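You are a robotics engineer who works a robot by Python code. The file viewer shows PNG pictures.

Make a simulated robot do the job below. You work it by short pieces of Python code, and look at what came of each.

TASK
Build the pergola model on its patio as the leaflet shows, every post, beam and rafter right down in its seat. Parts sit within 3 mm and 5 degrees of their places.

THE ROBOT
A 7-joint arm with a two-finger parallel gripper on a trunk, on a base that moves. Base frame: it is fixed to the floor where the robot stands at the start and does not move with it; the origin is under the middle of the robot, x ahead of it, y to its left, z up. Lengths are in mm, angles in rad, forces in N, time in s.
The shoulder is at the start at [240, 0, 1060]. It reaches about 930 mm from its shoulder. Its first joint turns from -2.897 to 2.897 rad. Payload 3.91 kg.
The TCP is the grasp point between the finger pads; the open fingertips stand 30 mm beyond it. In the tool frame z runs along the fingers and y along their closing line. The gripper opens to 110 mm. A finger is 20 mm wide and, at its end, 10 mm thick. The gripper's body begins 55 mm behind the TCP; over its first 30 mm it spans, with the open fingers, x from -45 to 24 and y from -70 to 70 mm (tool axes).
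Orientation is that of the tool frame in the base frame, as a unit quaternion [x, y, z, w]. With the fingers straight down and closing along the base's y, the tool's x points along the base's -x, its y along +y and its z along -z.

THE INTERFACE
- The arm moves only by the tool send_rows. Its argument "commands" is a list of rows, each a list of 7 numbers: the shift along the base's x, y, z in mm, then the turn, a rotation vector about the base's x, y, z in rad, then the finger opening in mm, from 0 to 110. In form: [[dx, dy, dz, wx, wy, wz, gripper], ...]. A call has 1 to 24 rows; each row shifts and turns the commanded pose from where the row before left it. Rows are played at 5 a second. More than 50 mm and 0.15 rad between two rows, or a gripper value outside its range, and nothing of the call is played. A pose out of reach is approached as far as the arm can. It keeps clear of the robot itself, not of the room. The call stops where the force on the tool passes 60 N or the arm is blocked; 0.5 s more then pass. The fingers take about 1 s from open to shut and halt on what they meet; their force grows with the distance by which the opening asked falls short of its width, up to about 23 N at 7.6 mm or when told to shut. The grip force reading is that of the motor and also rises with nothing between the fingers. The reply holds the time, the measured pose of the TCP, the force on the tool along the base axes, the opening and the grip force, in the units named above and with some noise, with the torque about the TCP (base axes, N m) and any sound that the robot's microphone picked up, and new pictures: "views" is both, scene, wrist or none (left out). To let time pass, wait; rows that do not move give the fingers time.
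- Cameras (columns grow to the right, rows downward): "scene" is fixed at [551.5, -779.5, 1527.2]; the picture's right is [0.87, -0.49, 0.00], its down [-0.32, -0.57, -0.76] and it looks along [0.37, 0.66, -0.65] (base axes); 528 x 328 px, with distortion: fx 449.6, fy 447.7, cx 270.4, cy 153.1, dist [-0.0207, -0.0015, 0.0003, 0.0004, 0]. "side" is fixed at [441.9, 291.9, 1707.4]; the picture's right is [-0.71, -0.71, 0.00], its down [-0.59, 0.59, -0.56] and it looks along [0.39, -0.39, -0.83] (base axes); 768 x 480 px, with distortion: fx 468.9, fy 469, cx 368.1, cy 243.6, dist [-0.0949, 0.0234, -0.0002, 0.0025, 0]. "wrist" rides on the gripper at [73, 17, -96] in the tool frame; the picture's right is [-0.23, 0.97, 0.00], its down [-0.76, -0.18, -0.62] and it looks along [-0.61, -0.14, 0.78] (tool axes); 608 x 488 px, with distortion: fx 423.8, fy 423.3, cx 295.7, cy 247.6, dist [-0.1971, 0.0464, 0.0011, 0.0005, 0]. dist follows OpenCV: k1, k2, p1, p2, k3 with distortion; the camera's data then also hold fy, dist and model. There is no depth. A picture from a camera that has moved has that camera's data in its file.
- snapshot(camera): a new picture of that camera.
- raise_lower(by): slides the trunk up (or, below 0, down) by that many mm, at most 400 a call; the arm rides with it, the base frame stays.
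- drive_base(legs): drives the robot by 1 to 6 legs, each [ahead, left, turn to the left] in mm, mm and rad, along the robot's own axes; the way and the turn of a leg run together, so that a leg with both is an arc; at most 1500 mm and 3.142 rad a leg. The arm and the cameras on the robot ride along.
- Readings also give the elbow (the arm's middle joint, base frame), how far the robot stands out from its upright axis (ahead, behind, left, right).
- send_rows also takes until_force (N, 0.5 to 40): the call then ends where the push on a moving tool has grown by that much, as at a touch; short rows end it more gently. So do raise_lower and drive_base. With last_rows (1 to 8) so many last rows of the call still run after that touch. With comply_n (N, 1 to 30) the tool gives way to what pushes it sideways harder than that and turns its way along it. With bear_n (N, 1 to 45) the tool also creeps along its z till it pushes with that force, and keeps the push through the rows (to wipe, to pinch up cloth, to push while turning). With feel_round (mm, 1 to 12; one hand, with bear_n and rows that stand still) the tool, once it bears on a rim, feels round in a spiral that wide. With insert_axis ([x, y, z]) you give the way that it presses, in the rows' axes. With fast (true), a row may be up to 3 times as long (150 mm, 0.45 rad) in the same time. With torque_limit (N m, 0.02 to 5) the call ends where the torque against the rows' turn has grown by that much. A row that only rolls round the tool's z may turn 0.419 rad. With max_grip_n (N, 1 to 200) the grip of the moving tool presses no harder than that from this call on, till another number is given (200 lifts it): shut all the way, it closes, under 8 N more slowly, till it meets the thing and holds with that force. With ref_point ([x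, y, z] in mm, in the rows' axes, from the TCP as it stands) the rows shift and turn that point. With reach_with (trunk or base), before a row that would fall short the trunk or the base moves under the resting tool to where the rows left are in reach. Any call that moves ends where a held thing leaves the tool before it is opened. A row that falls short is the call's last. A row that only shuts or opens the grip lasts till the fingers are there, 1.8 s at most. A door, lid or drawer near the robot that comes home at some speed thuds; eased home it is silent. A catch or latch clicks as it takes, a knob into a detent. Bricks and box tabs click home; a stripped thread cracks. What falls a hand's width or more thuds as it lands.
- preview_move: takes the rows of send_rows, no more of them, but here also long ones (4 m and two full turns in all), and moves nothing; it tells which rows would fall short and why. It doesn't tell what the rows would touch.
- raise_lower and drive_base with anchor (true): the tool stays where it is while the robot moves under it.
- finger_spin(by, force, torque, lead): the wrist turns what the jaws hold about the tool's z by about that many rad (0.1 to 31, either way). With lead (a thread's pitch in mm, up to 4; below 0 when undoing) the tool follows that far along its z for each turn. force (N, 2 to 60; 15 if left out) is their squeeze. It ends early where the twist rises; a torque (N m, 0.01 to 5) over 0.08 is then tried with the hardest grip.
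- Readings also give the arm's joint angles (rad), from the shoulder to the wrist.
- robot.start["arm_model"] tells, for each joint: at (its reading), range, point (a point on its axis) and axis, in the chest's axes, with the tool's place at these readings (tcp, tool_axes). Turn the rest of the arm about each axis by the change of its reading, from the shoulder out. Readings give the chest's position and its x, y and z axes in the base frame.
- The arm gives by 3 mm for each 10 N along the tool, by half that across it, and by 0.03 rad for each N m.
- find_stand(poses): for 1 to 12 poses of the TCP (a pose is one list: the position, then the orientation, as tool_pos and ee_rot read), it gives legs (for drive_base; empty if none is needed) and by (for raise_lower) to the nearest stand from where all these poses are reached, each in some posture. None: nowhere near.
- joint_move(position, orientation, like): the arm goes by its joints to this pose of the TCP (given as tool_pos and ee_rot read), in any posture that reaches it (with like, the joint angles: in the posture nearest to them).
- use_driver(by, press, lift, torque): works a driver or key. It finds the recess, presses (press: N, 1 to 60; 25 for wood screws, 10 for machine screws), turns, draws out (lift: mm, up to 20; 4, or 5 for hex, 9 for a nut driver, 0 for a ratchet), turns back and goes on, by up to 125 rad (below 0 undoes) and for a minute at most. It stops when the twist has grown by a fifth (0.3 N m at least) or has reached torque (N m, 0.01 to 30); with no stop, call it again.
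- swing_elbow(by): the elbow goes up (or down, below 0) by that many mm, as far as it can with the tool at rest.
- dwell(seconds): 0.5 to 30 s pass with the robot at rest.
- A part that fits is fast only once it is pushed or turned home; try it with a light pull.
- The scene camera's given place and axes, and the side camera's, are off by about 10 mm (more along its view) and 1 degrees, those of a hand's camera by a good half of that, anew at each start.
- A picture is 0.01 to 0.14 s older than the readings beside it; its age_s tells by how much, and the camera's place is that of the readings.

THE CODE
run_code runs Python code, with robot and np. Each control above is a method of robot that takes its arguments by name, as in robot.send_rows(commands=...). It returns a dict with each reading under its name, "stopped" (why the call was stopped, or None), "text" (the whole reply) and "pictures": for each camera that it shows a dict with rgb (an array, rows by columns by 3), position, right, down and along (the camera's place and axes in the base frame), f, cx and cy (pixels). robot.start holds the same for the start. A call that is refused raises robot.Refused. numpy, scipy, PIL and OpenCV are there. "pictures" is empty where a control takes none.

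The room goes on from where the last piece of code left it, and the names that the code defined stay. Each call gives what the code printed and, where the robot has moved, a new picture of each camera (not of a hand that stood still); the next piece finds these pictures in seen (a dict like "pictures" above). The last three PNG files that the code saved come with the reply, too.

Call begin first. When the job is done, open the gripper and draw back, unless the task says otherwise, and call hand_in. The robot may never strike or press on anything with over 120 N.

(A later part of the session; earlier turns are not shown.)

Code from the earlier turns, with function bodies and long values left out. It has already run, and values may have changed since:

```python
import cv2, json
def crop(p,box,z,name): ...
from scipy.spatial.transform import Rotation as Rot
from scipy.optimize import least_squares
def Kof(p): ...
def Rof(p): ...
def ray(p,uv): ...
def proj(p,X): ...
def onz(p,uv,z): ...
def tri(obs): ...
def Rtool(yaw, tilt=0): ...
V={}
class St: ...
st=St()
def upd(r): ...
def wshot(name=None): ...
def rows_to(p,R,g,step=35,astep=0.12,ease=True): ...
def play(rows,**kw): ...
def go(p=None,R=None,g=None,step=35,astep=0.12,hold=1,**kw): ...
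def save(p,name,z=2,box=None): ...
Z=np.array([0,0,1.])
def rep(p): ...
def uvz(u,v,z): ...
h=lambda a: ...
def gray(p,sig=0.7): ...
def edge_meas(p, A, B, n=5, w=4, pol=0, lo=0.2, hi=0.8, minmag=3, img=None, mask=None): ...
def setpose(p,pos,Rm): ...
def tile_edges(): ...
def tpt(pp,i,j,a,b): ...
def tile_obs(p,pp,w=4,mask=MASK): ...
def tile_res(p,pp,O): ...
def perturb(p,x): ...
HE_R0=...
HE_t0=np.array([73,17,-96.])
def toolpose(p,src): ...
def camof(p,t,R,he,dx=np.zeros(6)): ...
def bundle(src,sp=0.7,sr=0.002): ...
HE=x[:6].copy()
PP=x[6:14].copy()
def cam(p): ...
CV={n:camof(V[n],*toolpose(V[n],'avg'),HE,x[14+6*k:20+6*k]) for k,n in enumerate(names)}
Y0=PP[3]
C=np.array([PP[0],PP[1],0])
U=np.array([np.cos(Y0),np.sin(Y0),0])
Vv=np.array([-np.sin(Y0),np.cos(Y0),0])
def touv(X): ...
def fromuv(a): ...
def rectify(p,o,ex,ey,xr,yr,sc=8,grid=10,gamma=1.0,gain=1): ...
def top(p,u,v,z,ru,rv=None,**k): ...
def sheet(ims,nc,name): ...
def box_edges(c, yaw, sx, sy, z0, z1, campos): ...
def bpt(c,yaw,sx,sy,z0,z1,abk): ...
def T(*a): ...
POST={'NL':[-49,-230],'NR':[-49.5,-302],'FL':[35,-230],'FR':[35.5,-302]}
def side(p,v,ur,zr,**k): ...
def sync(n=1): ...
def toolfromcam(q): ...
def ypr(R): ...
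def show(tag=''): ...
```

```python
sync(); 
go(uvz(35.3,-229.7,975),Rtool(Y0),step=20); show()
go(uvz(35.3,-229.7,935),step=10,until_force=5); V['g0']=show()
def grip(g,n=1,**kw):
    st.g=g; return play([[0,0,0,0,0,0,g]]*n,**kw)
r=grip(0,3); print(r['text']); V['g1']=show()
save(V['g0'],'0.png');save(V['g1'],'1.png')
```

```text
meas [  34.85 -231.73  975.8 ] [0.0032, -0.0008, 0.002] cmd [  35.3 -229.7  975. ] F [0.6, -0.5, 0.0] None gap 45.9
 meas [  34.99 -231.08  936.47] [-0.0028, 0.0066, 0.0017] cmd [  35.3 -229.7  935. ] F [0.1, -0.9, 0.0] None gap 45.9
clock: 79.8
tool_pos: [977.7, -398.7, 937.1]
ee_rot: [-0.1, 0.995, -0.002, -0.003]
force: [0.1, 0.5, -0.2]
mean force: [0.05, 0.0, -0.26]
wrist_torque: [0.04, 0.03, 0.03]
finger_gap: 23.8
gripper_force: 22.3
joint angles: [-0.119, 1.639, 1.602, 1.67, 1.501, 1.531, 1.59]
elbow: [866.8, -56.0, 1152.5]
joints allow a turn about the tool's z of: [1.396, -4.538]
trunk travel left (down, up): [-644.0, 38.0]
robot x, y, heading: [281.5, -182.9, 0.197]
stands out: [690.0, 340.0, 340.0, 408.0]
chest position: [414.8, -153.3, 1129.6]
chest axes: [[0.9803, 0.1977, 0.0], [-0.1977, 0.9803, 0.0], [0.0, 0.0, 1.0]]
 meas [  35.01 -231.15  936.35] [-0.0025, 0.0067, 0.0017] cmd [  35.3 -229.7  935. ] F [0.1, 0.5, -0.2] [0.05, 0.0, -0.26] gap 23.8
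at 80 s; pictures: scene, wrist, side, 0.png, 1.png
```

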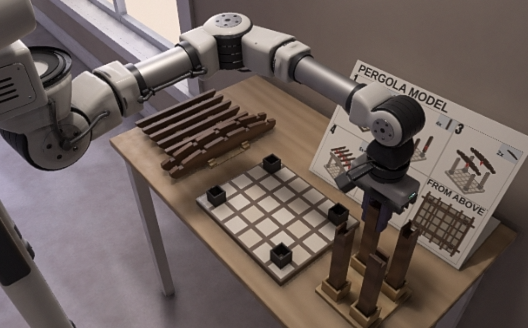

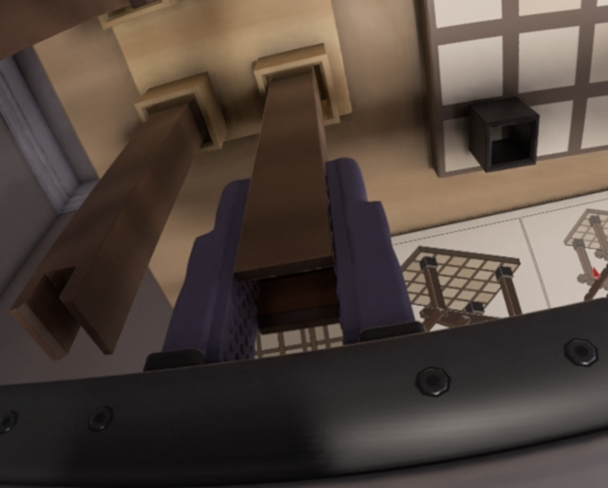

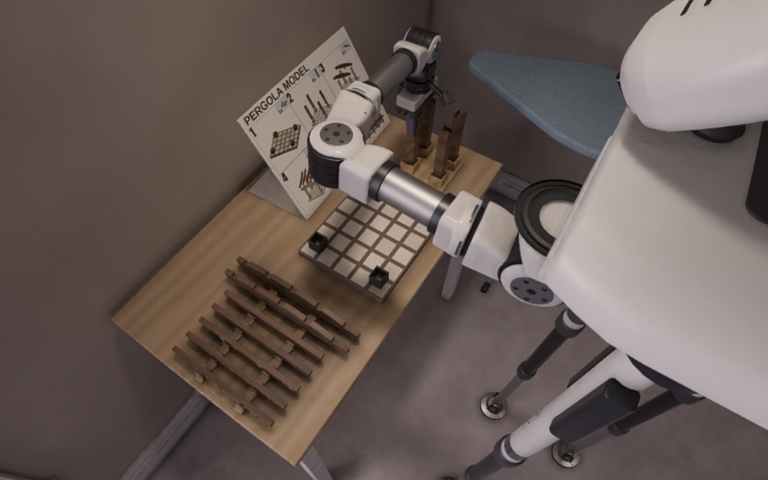

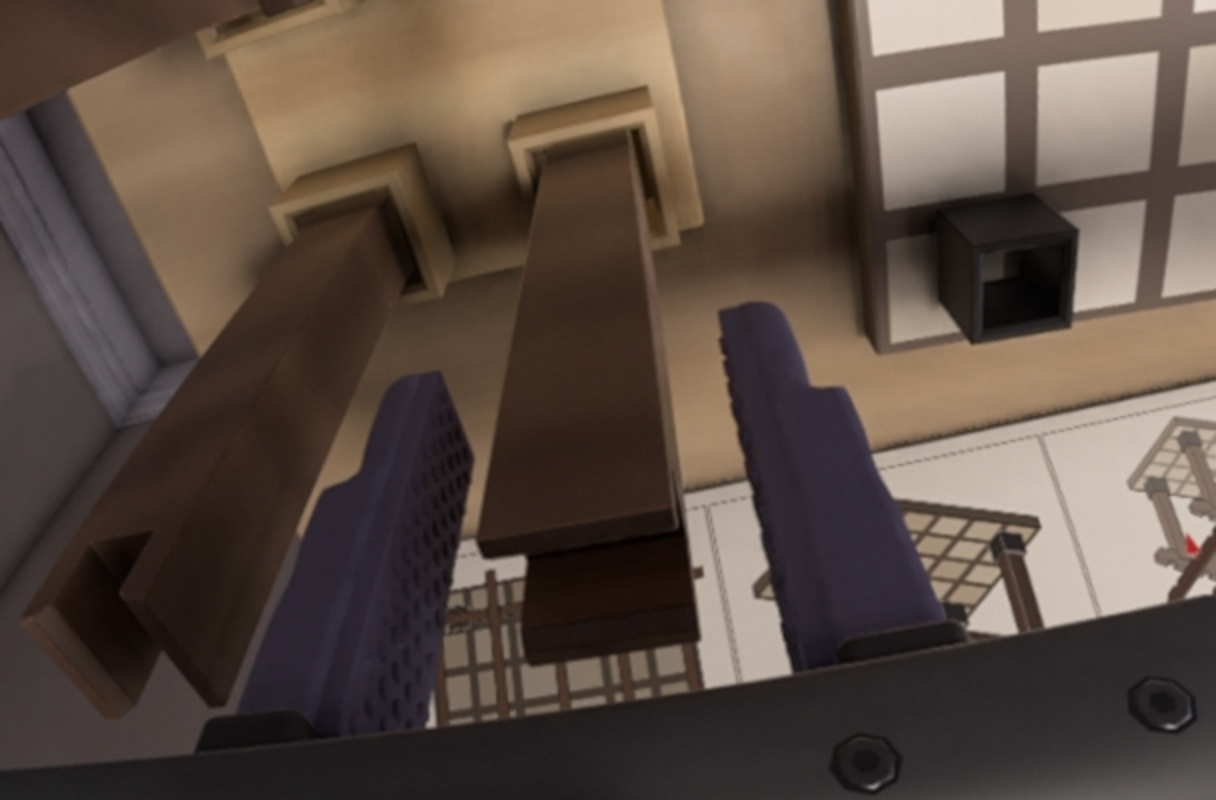

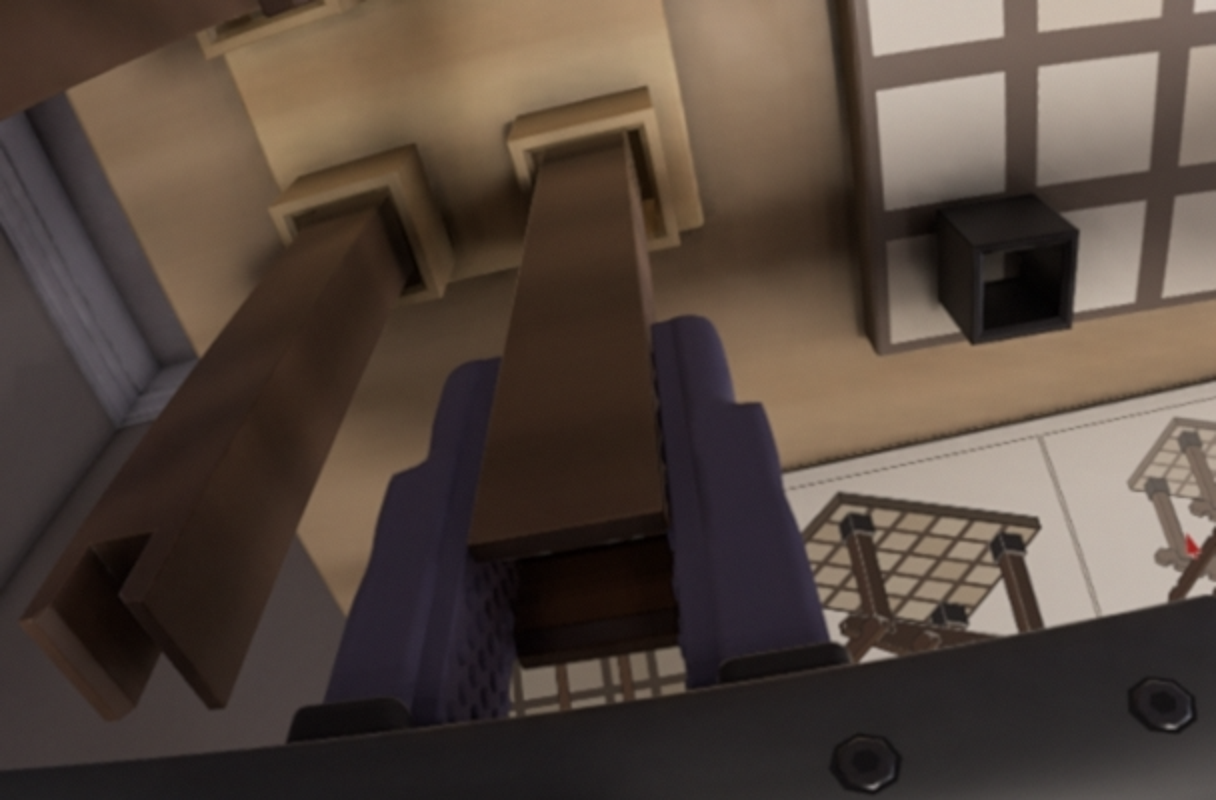

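```python
go(st.cp+Z*35,step=5,until_force=8); show(); go(st.cp+Z*55,step=20); V['g2']=show()
go(uvz(85,112,1015),Rtool(Y0),step=30,hold=3); V['g3']=show()
save(V['g2'],'0.png');save(V['g3'],'1.png',4,(170,0,420,250))
```

```text
meas [  34.51 -230.8   970.19] [-0.0032, 0.0064, 0.0011] cmd [  35.3 -229.7  970. ] F [-0.1, -0.7, -0.2] None gap 23.8
 meas [  34.59 -230.39 1026.38] [-0.0035, 0.0066, 0.0019] cmd [  35.3 -229.7 1025. ] F [-0.6, 0.2, -0.9] None gap 23.8
 meas [  84.99  112.98 1014.44] [-0.0029, 0.0063, 0.0023] cmd [  85.  112. 1015.] F [0.0, -0.1, -0.5] [-0.19, -0.05, -0.65] gap 23.8
at 87 s; pictures: scene, wrist, side, 0.png, 1.png
```

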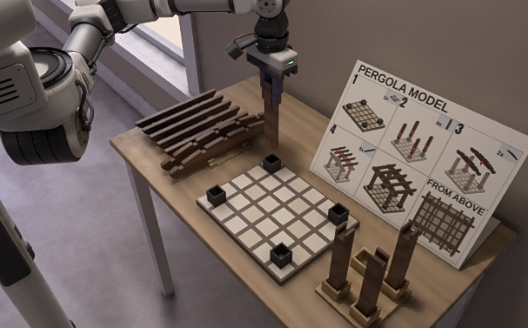

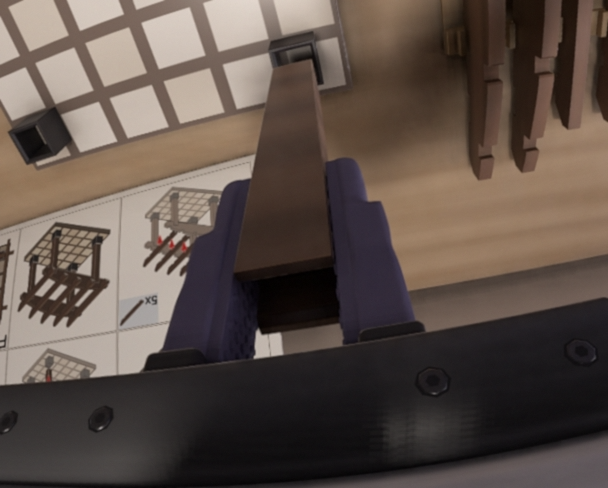

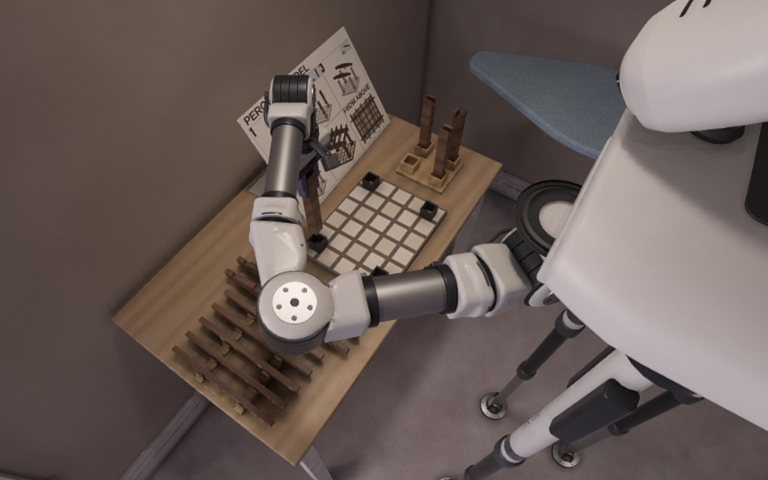

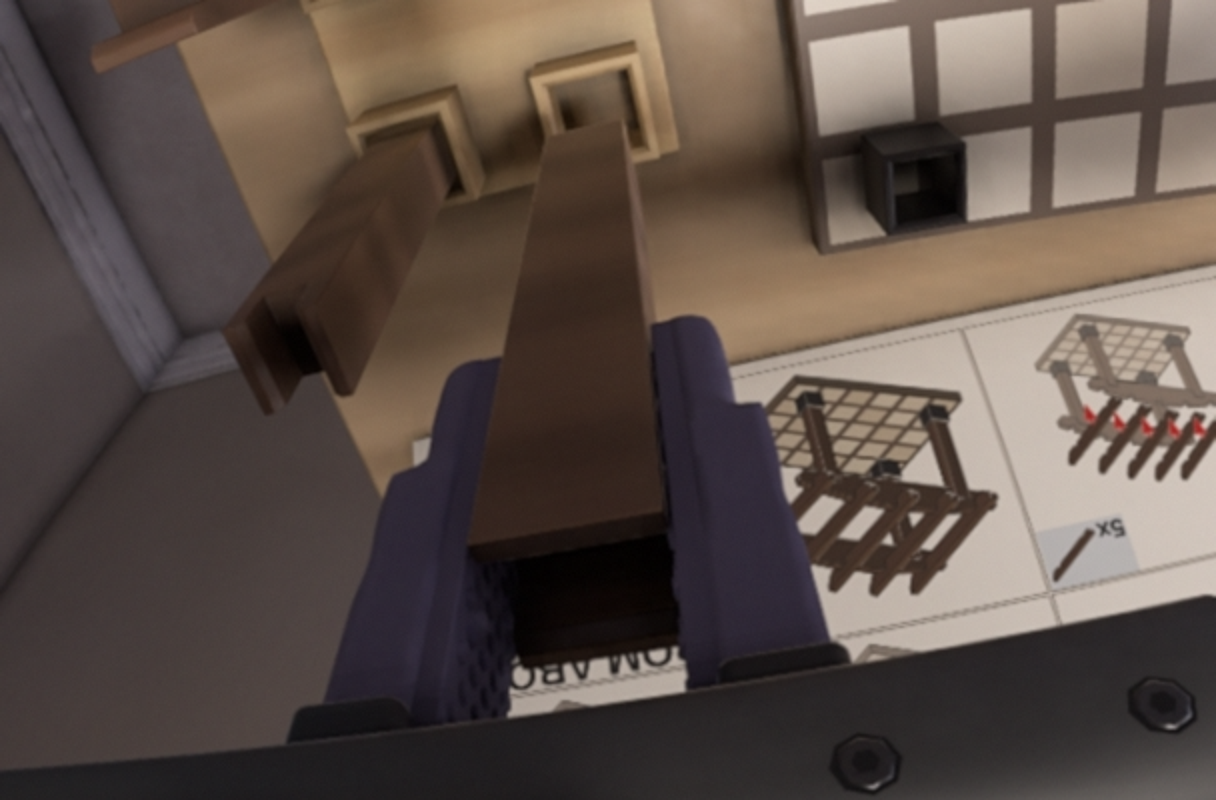

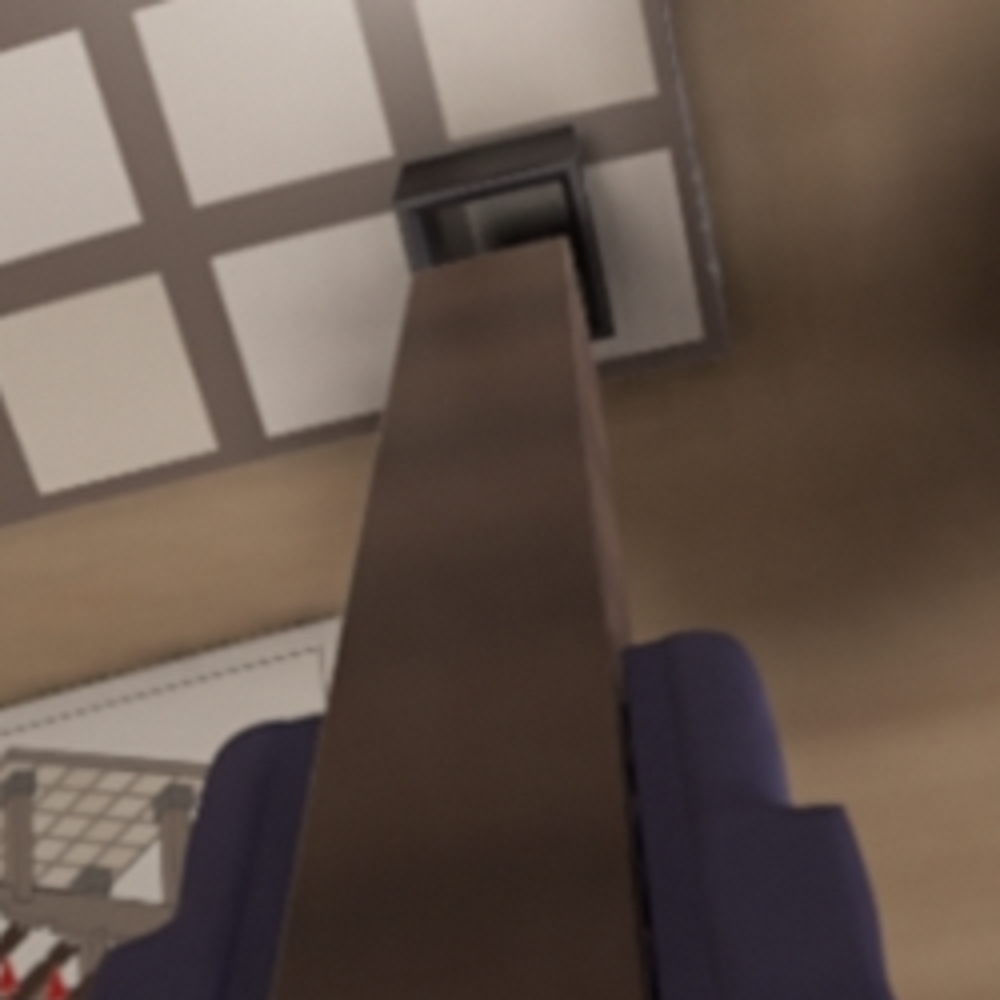

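```python
def camT(p,mask=None,verbose=True,sp=0.7,sr=0.002,ws=(4,3,2.5)):
    q0=cam(p); q=q0
    for w in ws:
        O=tile_obs(q,PP,w,mask)
        if len(O)<15: print('few tiles',len(O)); return q0
        f=lambda x:np.r_[tile_res(perturb(q0,x),PP,O)/0.3,x[:3]/sp,x[3:]/sr]
        n=len(O)
        def g(x):
            r=f(x); r[:n]=np.sign(r[:n])*np.sqrt(np.log1p(r[:n]**2)); return r
        x=least_squares(g,np.zeros(6),x_scale=[1,1,1,.003,.003,.003]).x; q=perturb(q0,x)
    if verbose: print('camT n',len(O),'med',np.median(np.abs(tile_res(q,PP,O))).round(2),'d',x[:3],x[3:]*1e3)
    return q
MASKP=np.ones((488,608),np.uint8)
cv2.fillPoly(MASKP,[np.array([(0,375),(140,345),(185,235),(220,175),(243,172),(268,60),(316,52),(332,152),(360,152),(390,200),(428,318),(608,290),(608,488),(0,488)])],0)
def onu(p,uv,u):
    o,d=ray(p,uv); return o+d*(u-(o-C)@U)/(d@U)
for n in('p3','g0','g1','g2','g3'):
    CV[n]=camT(V[n],MASKP); t,R=toolfromcam(CV[n]); print(n,touv(t),ypr(R))
bc=[(272.9,67.9),(310.9,58.1)]
for uv in bc: print(touv(onu(CV['g1'],uv,23.3)))
for uv in [h((467,546)),h((665,511))]: print(touv(onu(CV['g1'],uv,23.3)))
for uv in [h((479,543)),h((675,509))]: print(touv(onu(CV['g0'],uv,23.3)))
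```

```text
Traceback (most recent call last):
  File "code21", line 19, in <module>
    CV[n]=camT(V[n],MASKP); t,R=toolfromcam(CV[n]); print(n,touv(t),ypr(R))
               ~^^^
KeyError: 'p3'
at 87 s; pictures: none, as the robot has not moved
```

```python
for n in('g0','g1','g2','g3'):
    CV[n]=camT(V[n],MASKP); t,R=toolfromcam(CV[n]); print(n,touv(t),ypr(R))
bc=[(272.9,67.9),(310.9,58.1)]
for uv in bc: print(touv(onu(CV['g1'],uv,23.3)))
for uv in [h((467,546)),h((665,511))]: print(touv(onu(CV['g1'],uv,23.3)))
for uv in [h((479,543)),h((675,509))]: print(touv(onu(CV['g0'],uv,23.3)))
im=rectify(CV['g0'],C+U*23.3,Vv,Z,(-205,-255),(965,755),sc=5,gamma=.7); im2=rectify(CV['g1'],C+U*23.3,Vv,Z,(-205,-255),(965,755),sc=5,gamma=.7)
sheet([im,im2,top(CV['g2'],35,-230,785,30,sc=8,gamma=.8,grid=5)],3,'a.png')
```

```text
camT n 64 med 0.05 d [ 1.31  0.87 -0.69] [-0.43 -1.84 -0.25]
g0 [  36.6  -230.58  935.92] [-0.0036, 0.0049, 0.0014]
camT n 64 med 0.06 d [ 1.31  0.83 -0.79] [-0.21 -1.56 -0.38]
g1 [  36.59 -230.67  935.68] [-0.003, 0.0053, 0.0013]
camT n 86 med 0.03 d [ 1.16  0.7  -0.4 ] [ 0.16 -2.61 -0.61]
g2 [  36.1  -230.01 1026.18] [-0.0038, 0.004, 0.0012]
camT n 159 med 0.03 d [-0.09  0.42  0.45] [ 0.34  0.17 -0.6 ]
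g3 [  84.97  113.4  1014.88] [-0.0025, 0.0064, 0.0017]
[  23.3  -242.35  776.42]
[  23.3  -219.32  773.97]
[  23.3  -242.3   957.51]
[  23.3  -218.79  957.44]
[  23.3  -240.72  957.6 ]
[  23.3  -217.54  957.64]
at 87 s; pictures: a.png
```

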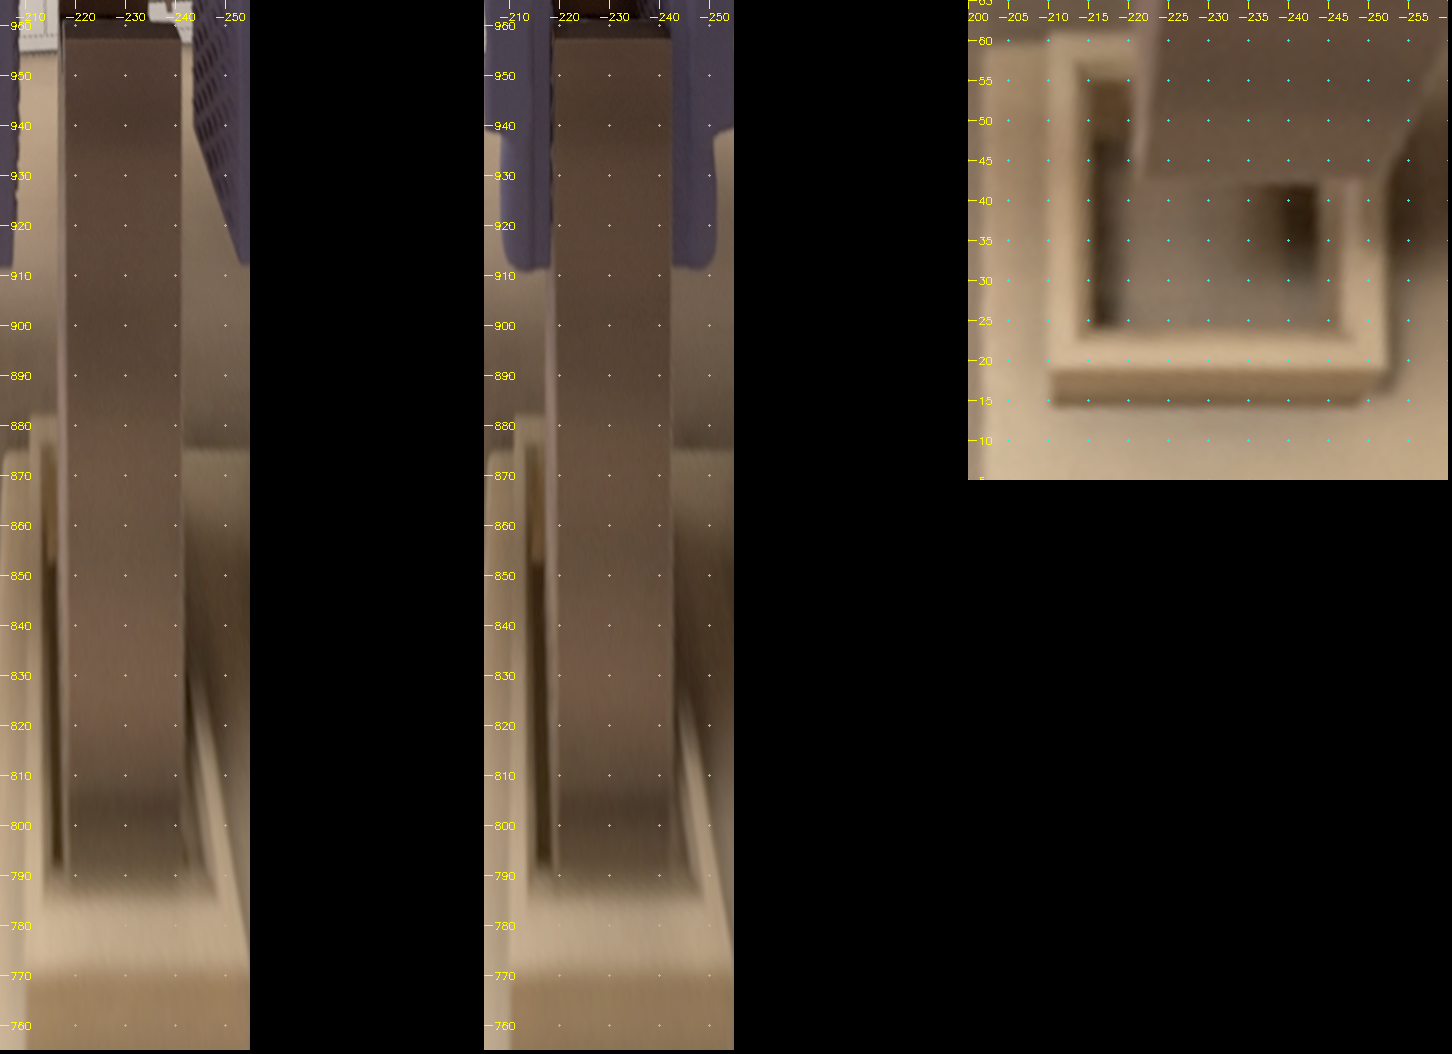

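```python
def tocam(q,X): return (np.array(X)-q['position'])@Rof(q).T
def fromcam(q,Xc): return np.array(Xc)@Rof(q)+q['position']
q=CV['g1']
b=np.mean([onz(q,uv,765) for uv in bc],0)+U*12; t=np.mean([onz(q,uv,955) for uv in [h((467,546)),h((665,511))]],0)+U*12
print(touv(b),touv(t),np.linalg.norm(onz(q,bc[0],765)-onz(q,bc[1],765)))
HB,HT=tocam(q,b),tocam(q,t)
def where(p=None):
    p=p or wshot(); q=camT(p,MASKP); B=touv(fromcam(q,HB));Tt=touv(fromcam(q,HT)); print('foot',B,'top',Tt); return q,B,Tt
q,B,Tt=where()
def align_post(su,sv,zb,step=20):
    q,B,Tt=where(); ax=fromuv(Tt)-fromuv(B); ax/=np.linalg.norm(ax); w=np.cross(ax,Z)
    t,R=toolfromcam(q); dyaw=-(((ypr(R)[2] if abs(ypr(R)[2])<0.7 else ypr(R)[2]-np.pi/2)))
    dR=Rot.from_rotvec(w+Z*dyaw); newt=uvz(su,sv,zb)+dR.apply(t-fromuv(B))
    go(st.cp+newt-t,dR*st.cR,step=step,hold=2)
align_post(85,112,825); align_post(85,112,816,step=5); q,B,Tt=where(); save(q,'1.png',6,(230,10,370,130))
```

```text
[  37.72 -231.62  765.  ] [  37.34 -231.16  955.  ] 24.14534667787754
camT n 159 med 0.03 d [-0.1   0.4   0.47] [ 0.39  0.14 -0.58]
foot [ 85.9  112.53 844.22] top [  85.73  112.9  1034.22]
camT n 159 med 0.04 d [-0.1   0.42  0.45] [ 0.36  0.13 -0.63]
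foot [ 85.9  112.53 844.2 ] top [  85.73  112.9  1034.2 ]
camT n 154 med 0.03 d [ 0.22  1.19 -0.04] [ 1.57 -0.06  0.46]
foot [ 85.17 111.63 825.4 ] top [  84.96  111.77 1015.4 ]
camT n 154 med 0.03 d [ 0.01  0.8  -0.17] [1.55 0.63 0.55]
foot [ 85.19 110.49 816.16] top [  84.92  110.72 1006.16]
at 90 s; pictures: scene, wrist, side, 1.png
```

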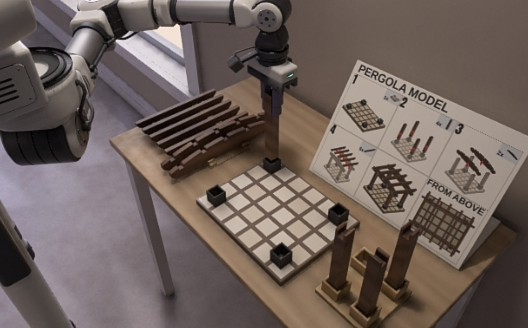

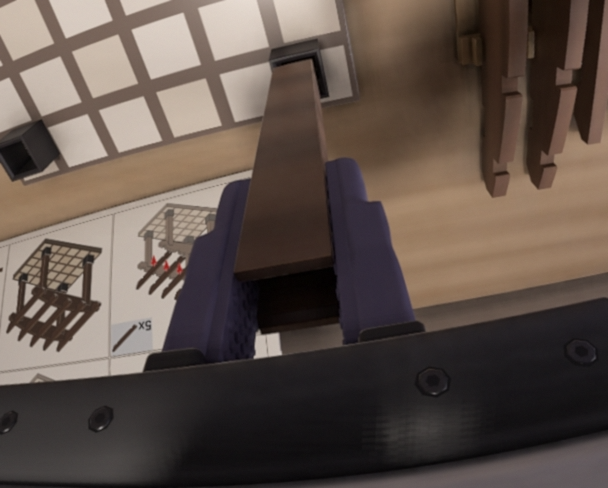

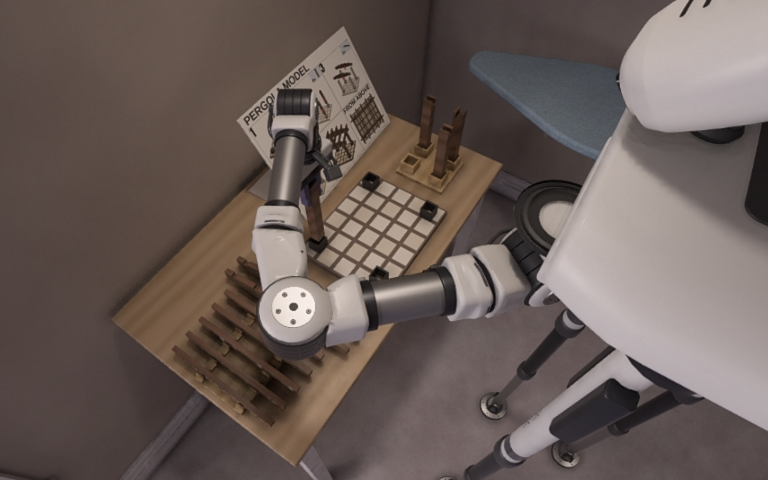

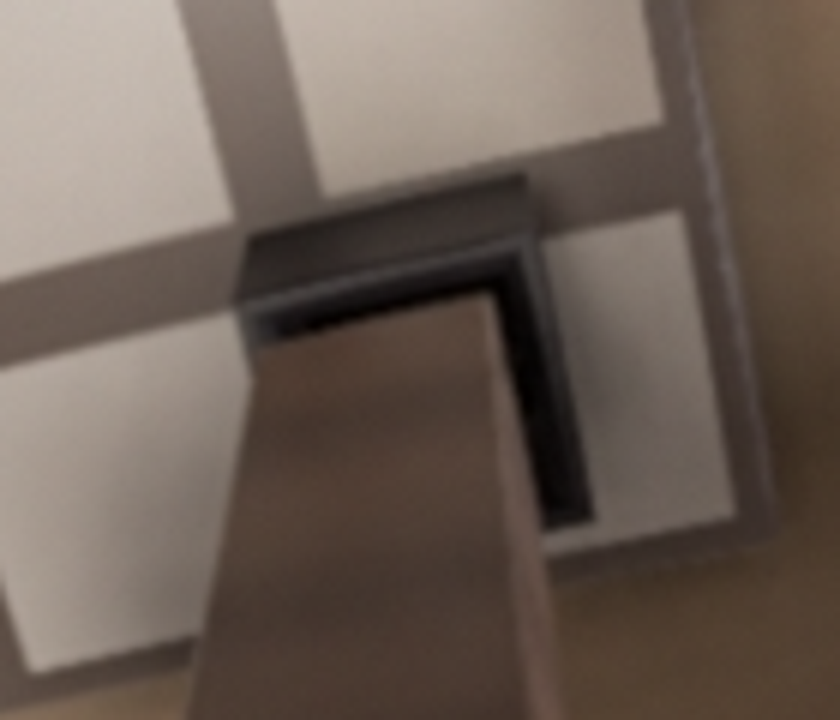

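```python
for i in range(3):
    q,B,Tt=where(); d=fromuv([85,112,814.5])-fromuv(B)
    go(st.cp+d,hold=2); show()
q,B,Tt=where()
sheet([top(q,85,112,810,25,sc=14,gamma=.6,grid=5)],1,'a.png')
```

```text
camT n 154 med 0.03 d [ 0.02  0.82 -0.18] [1.49 0.63 0.54]
foot [ 85.19 110.49 816.14] top [  84.93  110.73 1006.14]
 meas [ 83.33 112.14 985.14] [-0.0034, 0.0055, 0.0015] cmd [ 84.08 112.89 984.76] F [0.4, 0.0, -0.1] [0.61, 0.22, -1.11] gap 23.8
camT n 156 med 0.03 d [0.09 0.79 0.28] [ 1.33  0.44 -0.03]
foot [ 84.62 112.25 814.7 ] top [  84.31  112.52 1004.7 ]
 meas [ 84.43 111.5  984.29] [-0.0029, 0.0064, 0.0015] cmd [ 84.47 112.64 984.56] F [0.2, 0.7, 0.2] [-0.14, -0.05, -0.17] gap 23.8
camT n 154 med 0.04 d [-0.37  1.05  0.79] [0.87 0.25 0.16]
foot [ 85.19 111.91 814.38] top [  85.04  112.19 1004.38]
 meas [ 84.42 111.45 984.33] [-0.0029, 0.0064, 0.0015] cmd [ 84.28 112.73 984.69] F [-1.0, 0.2, -0.3] [0.21, 0.03, -0.51] gap 23.8
camT n 154 med 0.03 d [-0.36  1.08  0.76] [0.95 0.26 0.17]
foot [ 85.19 111.92 814.39] top [  85.04  112.18 1004.39]
at 92 s; pictures: scene, wrist, side, a.png
```

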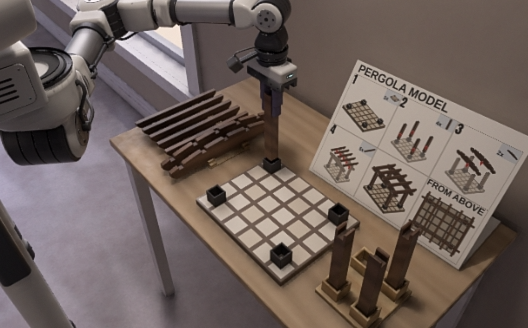

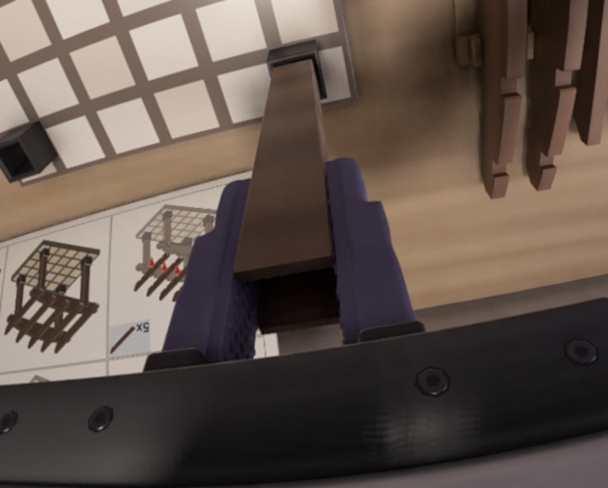

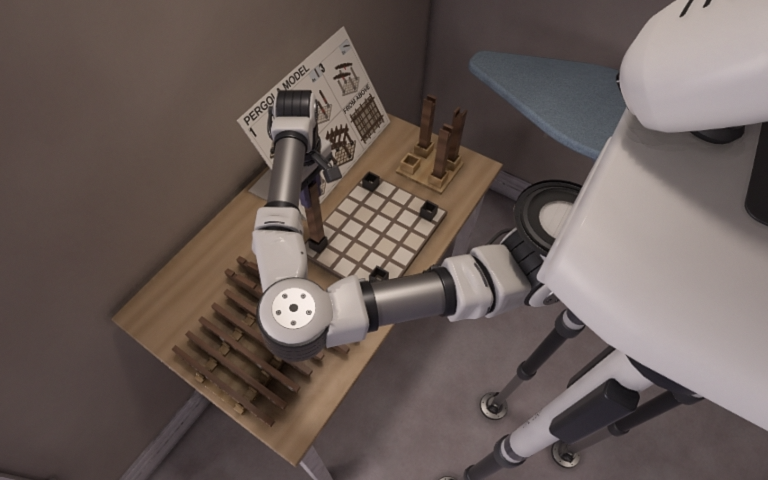

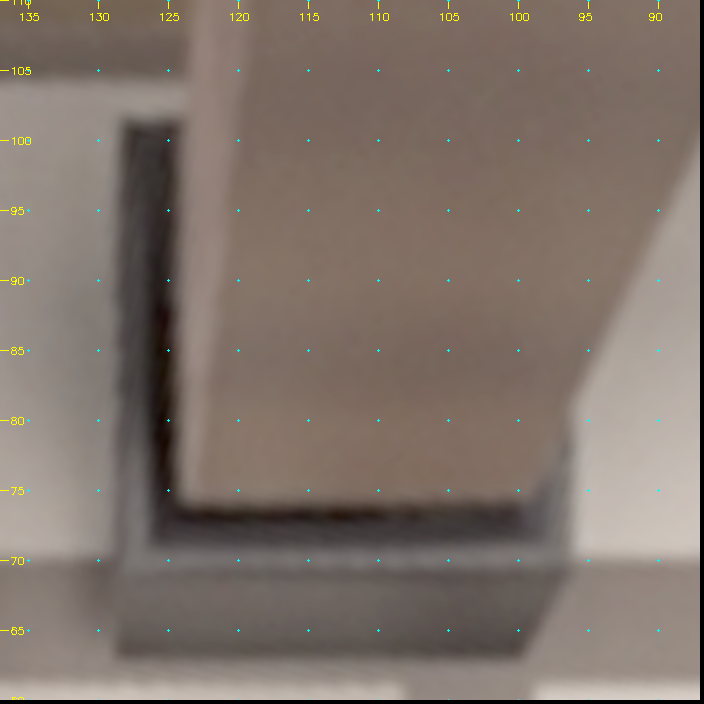

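```python
def guard(d,F=4,step=2.5,**kw):
    d=np.array(d,float); n=int(np.ceil(np.linalg.norm(d)/step)); n=min(n,23)
    r=play([[*map(float,d/n),0,0,0,st.g]]*n+[[0,0,0,0,0,0,st.g]],until_force=F,**kw)
    if r['stopped']: sync()
    return r
def ft():
    r=upd(robot.dwell(seconds=0.6)); F=np.array(r['mean force']); M=np.array(r['wrist_torque']); print('F uvz',np.array([F@U,F@Vv,F[2]]),'M',np.array([M@U,M@Vv,M[2]]),'tcp',touv(st.p)); return np.array([F@U,F@Vv,F[2]])
ft()
r=guard(-Z*13,step=1.5); ft(); q,B,Tt=where()
if not r['stopped']:
    r=guard(-Z*28,step=1.5); print(r['text']); ft(); q,B,Tt=where()
save(q,'1.png',6,(230,10,370,130))
```

```text
F uvz [-0.26  0.04 -0.56] M [-0.04 -0.02  0.05] tcp [ 85.01 111.78 985.2 ]
F uvz [0.6  0.02 1.55] M [-0.01 -0.13 -0.03] tcp [ 84.76 111.53 973.  ]
camT n 152 med 0.03 d [-0.32  0.92  0.68] [-0.15  0.27  0.81]
foot [ 86.08 111.98 802.67] top [ 85.14 112.06 992.67]
clock: 99.6
tool_pos: [957.4, -53.7, 943.8]
ee_rot: [-0.101, 0.995, 0.0, 0.001]
force: [1.7, 1.4, -0.5]
wrist_torque: [0.1, -0.2, -0.04]
finger_gap: 23.8
gripper_force: 23.4
joint angles: [-0.974, 1.585, 1.524, 1.99, 1.539, 1.607, 2.122]
elbow: [686.1, 186.2, 1136.1]
joints allow a turn about the tool's z of: [0.873, -5.061]
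trunk travel left (down, up): [-644.0, 38.0]
robot x, y, heading: [281.5, -182.9, 0.197]
stands out: [741.0, 340.0, 343.0, 340.0]
chest position: [414.7, -152.7, 1126.7]
chest axes: [[0.9803, 0.1977, -0.0001], [-0.1977, 0.9803, 0.0], [0.0001, 0.0001, 1.0]]
F uvz [ 1.51  0.51 -0.06] M [ 0.08 -0.26 -0.01] tcp [ 83.82 110.9  943.8 ]
camT n 144 med 0.04 d [-0.02  1.21  0.22] [ 1.57  0.2  -0.26]
foot [ 85.88 112.12 773.28] top [ 84.3  111.81 963.28]
at 100 s; pictures: scene, wrist, side, 1.png
```

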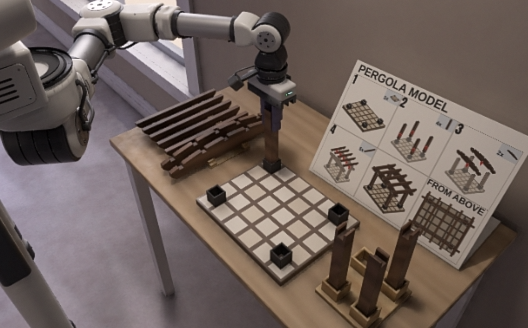

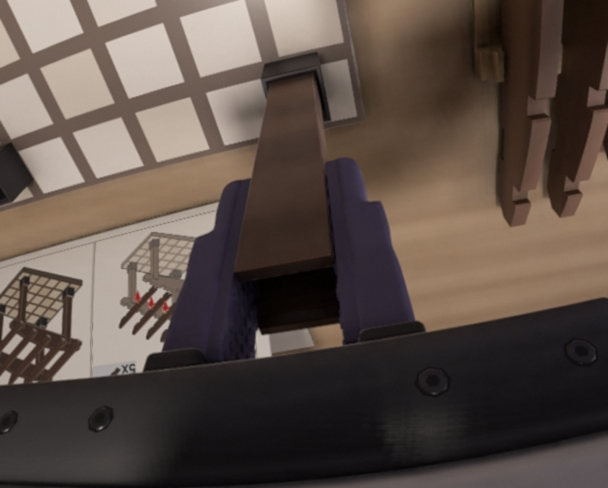

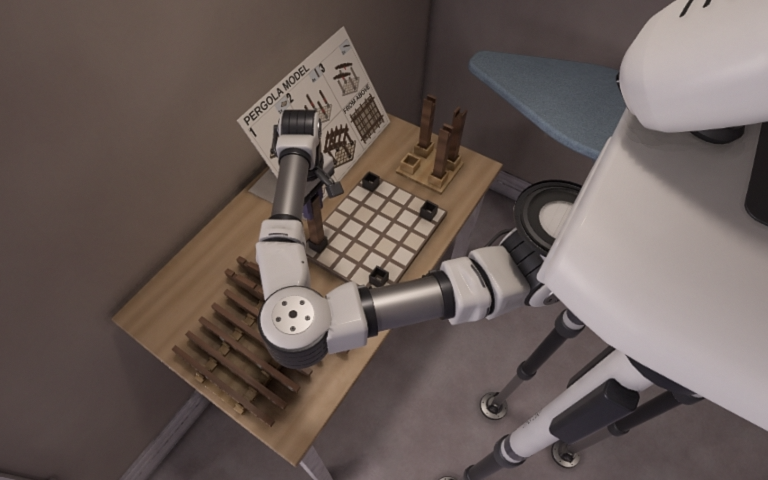

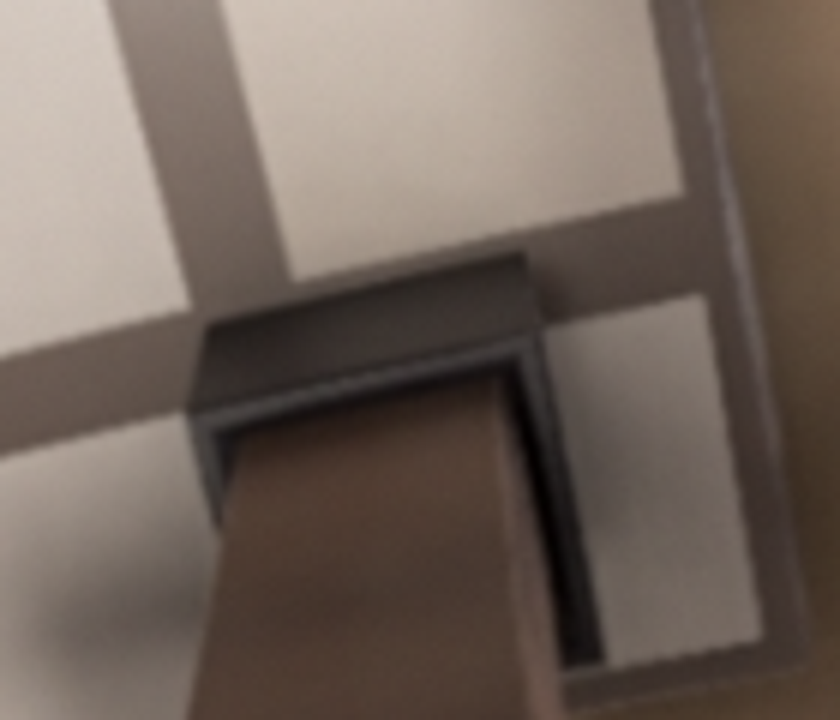

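```python
go(st.cp+U*1.2+Vv*0.3); ft()
r=guard(-Z*15,F=4,step=1); print(r['text']); ft(); q,B,Tt=where()
save(q,'1.png',6,(230,10,370,130))
```

```text
F uvz [-0.13 -0.1   0.05] M [-0.05 -0.02 -0.01] tcp [ 85.17 111.54 944.4 ]
STOPPED: stopped in row 4: the force on the tool changed by as much as was asked; the commanded pose now lies on the row's line, as far along as the tool got
clock: 102.6
tool_pos: [958.5, -53.1, 944.4]
ee_rot: [-0.1, 0.995, 0.0, -0.001]
force: [0.9, 0.0, 0.9]
wrist_torque: [0.0, 0.01, 0.03]
finger_gap: 23.8
gripper_force: 23.2
joint angles: [-0.972, 1.585, 1.524, 1.983, 1.534, 1.609, 2.128]
elbow: [688.3, 182.9, 1134.0]
joints allow a turn about the tool's z of: [0.873, -5.061]
trunk travel left (down, up): [-643.0, 40.0]
robot x, y, heading: [281.5, -182.9, 0.197]
stands out: [743.0, 340.0, 343.0, 340.0]
chest position: [414.6, -152.8, 1126.7]
chest axes: [[0.9803, 0.1977, 0.0001], [-0.1977, 0.9803, 0.0], [-0.0001, 0.0, 1.0]]
stopped in row 4: the force on the tool changed by as much as was asked; the commanded pose now lies on the row's line, as far along as the tool got
F uvz [0.29 0.13 0.19] M [-0.01  0.01  0.01] tcp [ 85.13 111.35 944.4 ]
camT n 144 med 0.05 d [-0.16  0.65  0.15] [ 0.33  1.69 -0.07]
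foot [ 85.69 112.2  773.22] top [ 85.23 112.38 963.22]
at 103 s; pictures: scene, wrist, side, 1.png
```

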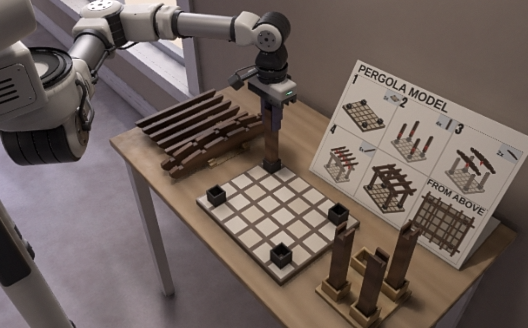

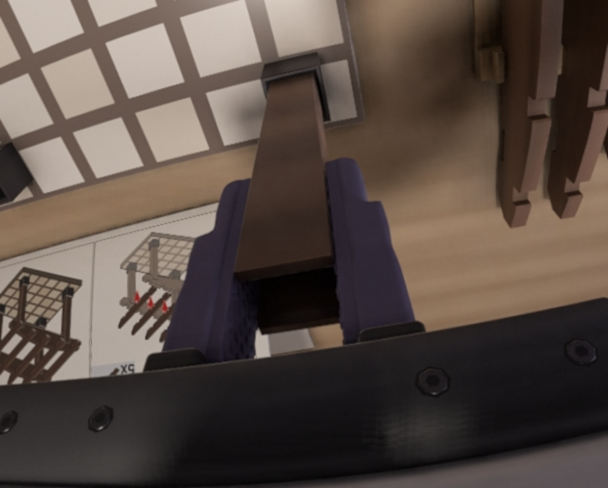

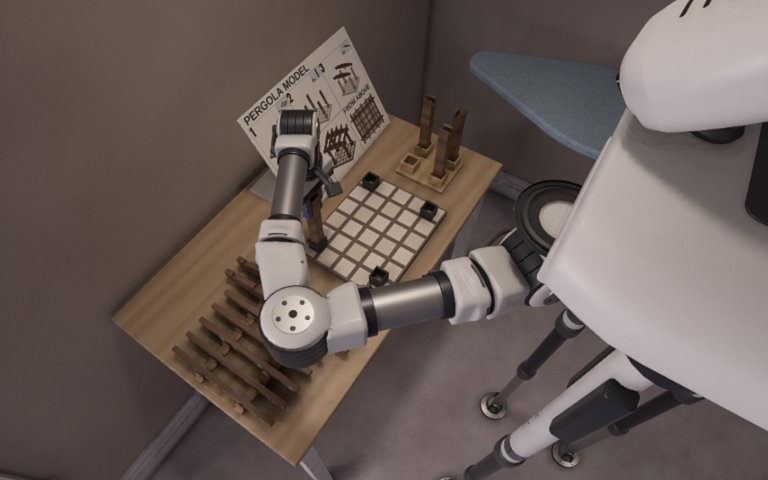

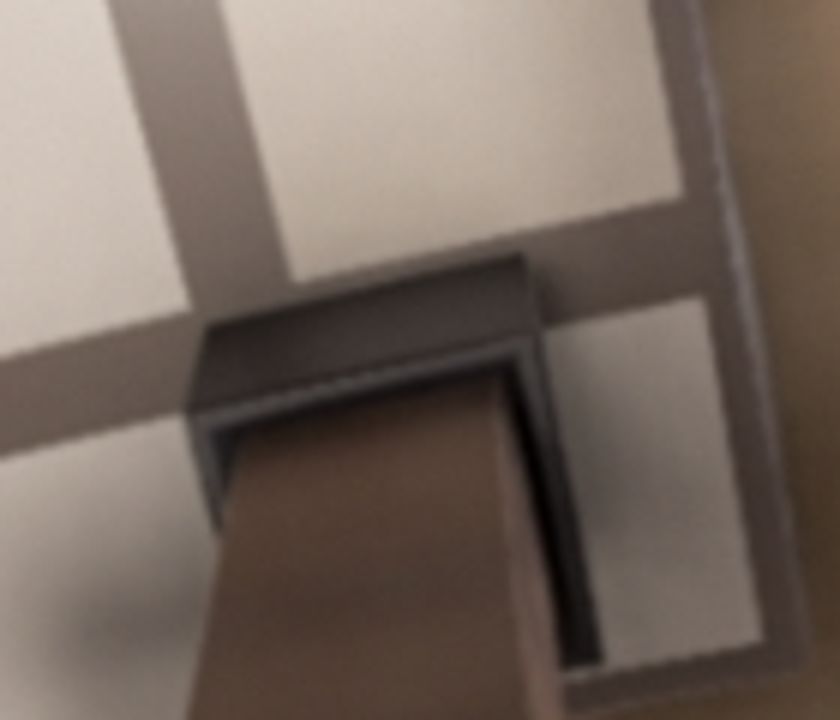

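```python
r=guard(-Z*6,F=8,step=1); ft(); q,B,Tt=where()
grip(46,2); ft(); CV['s1']=camT(wshot('s1'),MASKP)
go(st.cp+Z*75,step=15); CV['s2']=camT(wshot('s2'),MASKP)
sheet([top(CV[n],85,112,963,22,sc=12,gamma=.6,grid=5) for n in('s1','s2')],2,'a.png')
```

```text
STOPPED: stopped in row 5: the force on the tool changed by as much as was asked; the commanded pose now lies on the row's line, as far along as the tool got
F uvz [ 0.01 -0.45  0.61] M [-0.07 -0.06 -0.02] tcp [ 85.11 111.76 944.4 ]
camT n 144 med 0.05 d [-0.6   1.3  -0.22] [ 0.93  1.46 -0.18]
foot [ 85.8  112.43 773.32] top [ 85.3  112.75 963.32]
F uvz [ 0.07 -0.02  0.13] M [ 0.    0.01 -0.02] tcp [ 85.11 111.76 944.5 ]
camT n 144 med 0.05 d [-0.6   1.3  -0.24] [ 0.95  1.46 -0.13]
camT n 161 med 0.03 d [0.08 0.91 0.52] [ 0.06 -0.26 -0.37]
at 109 s; pictures: scene, wrist, side, a.png
```

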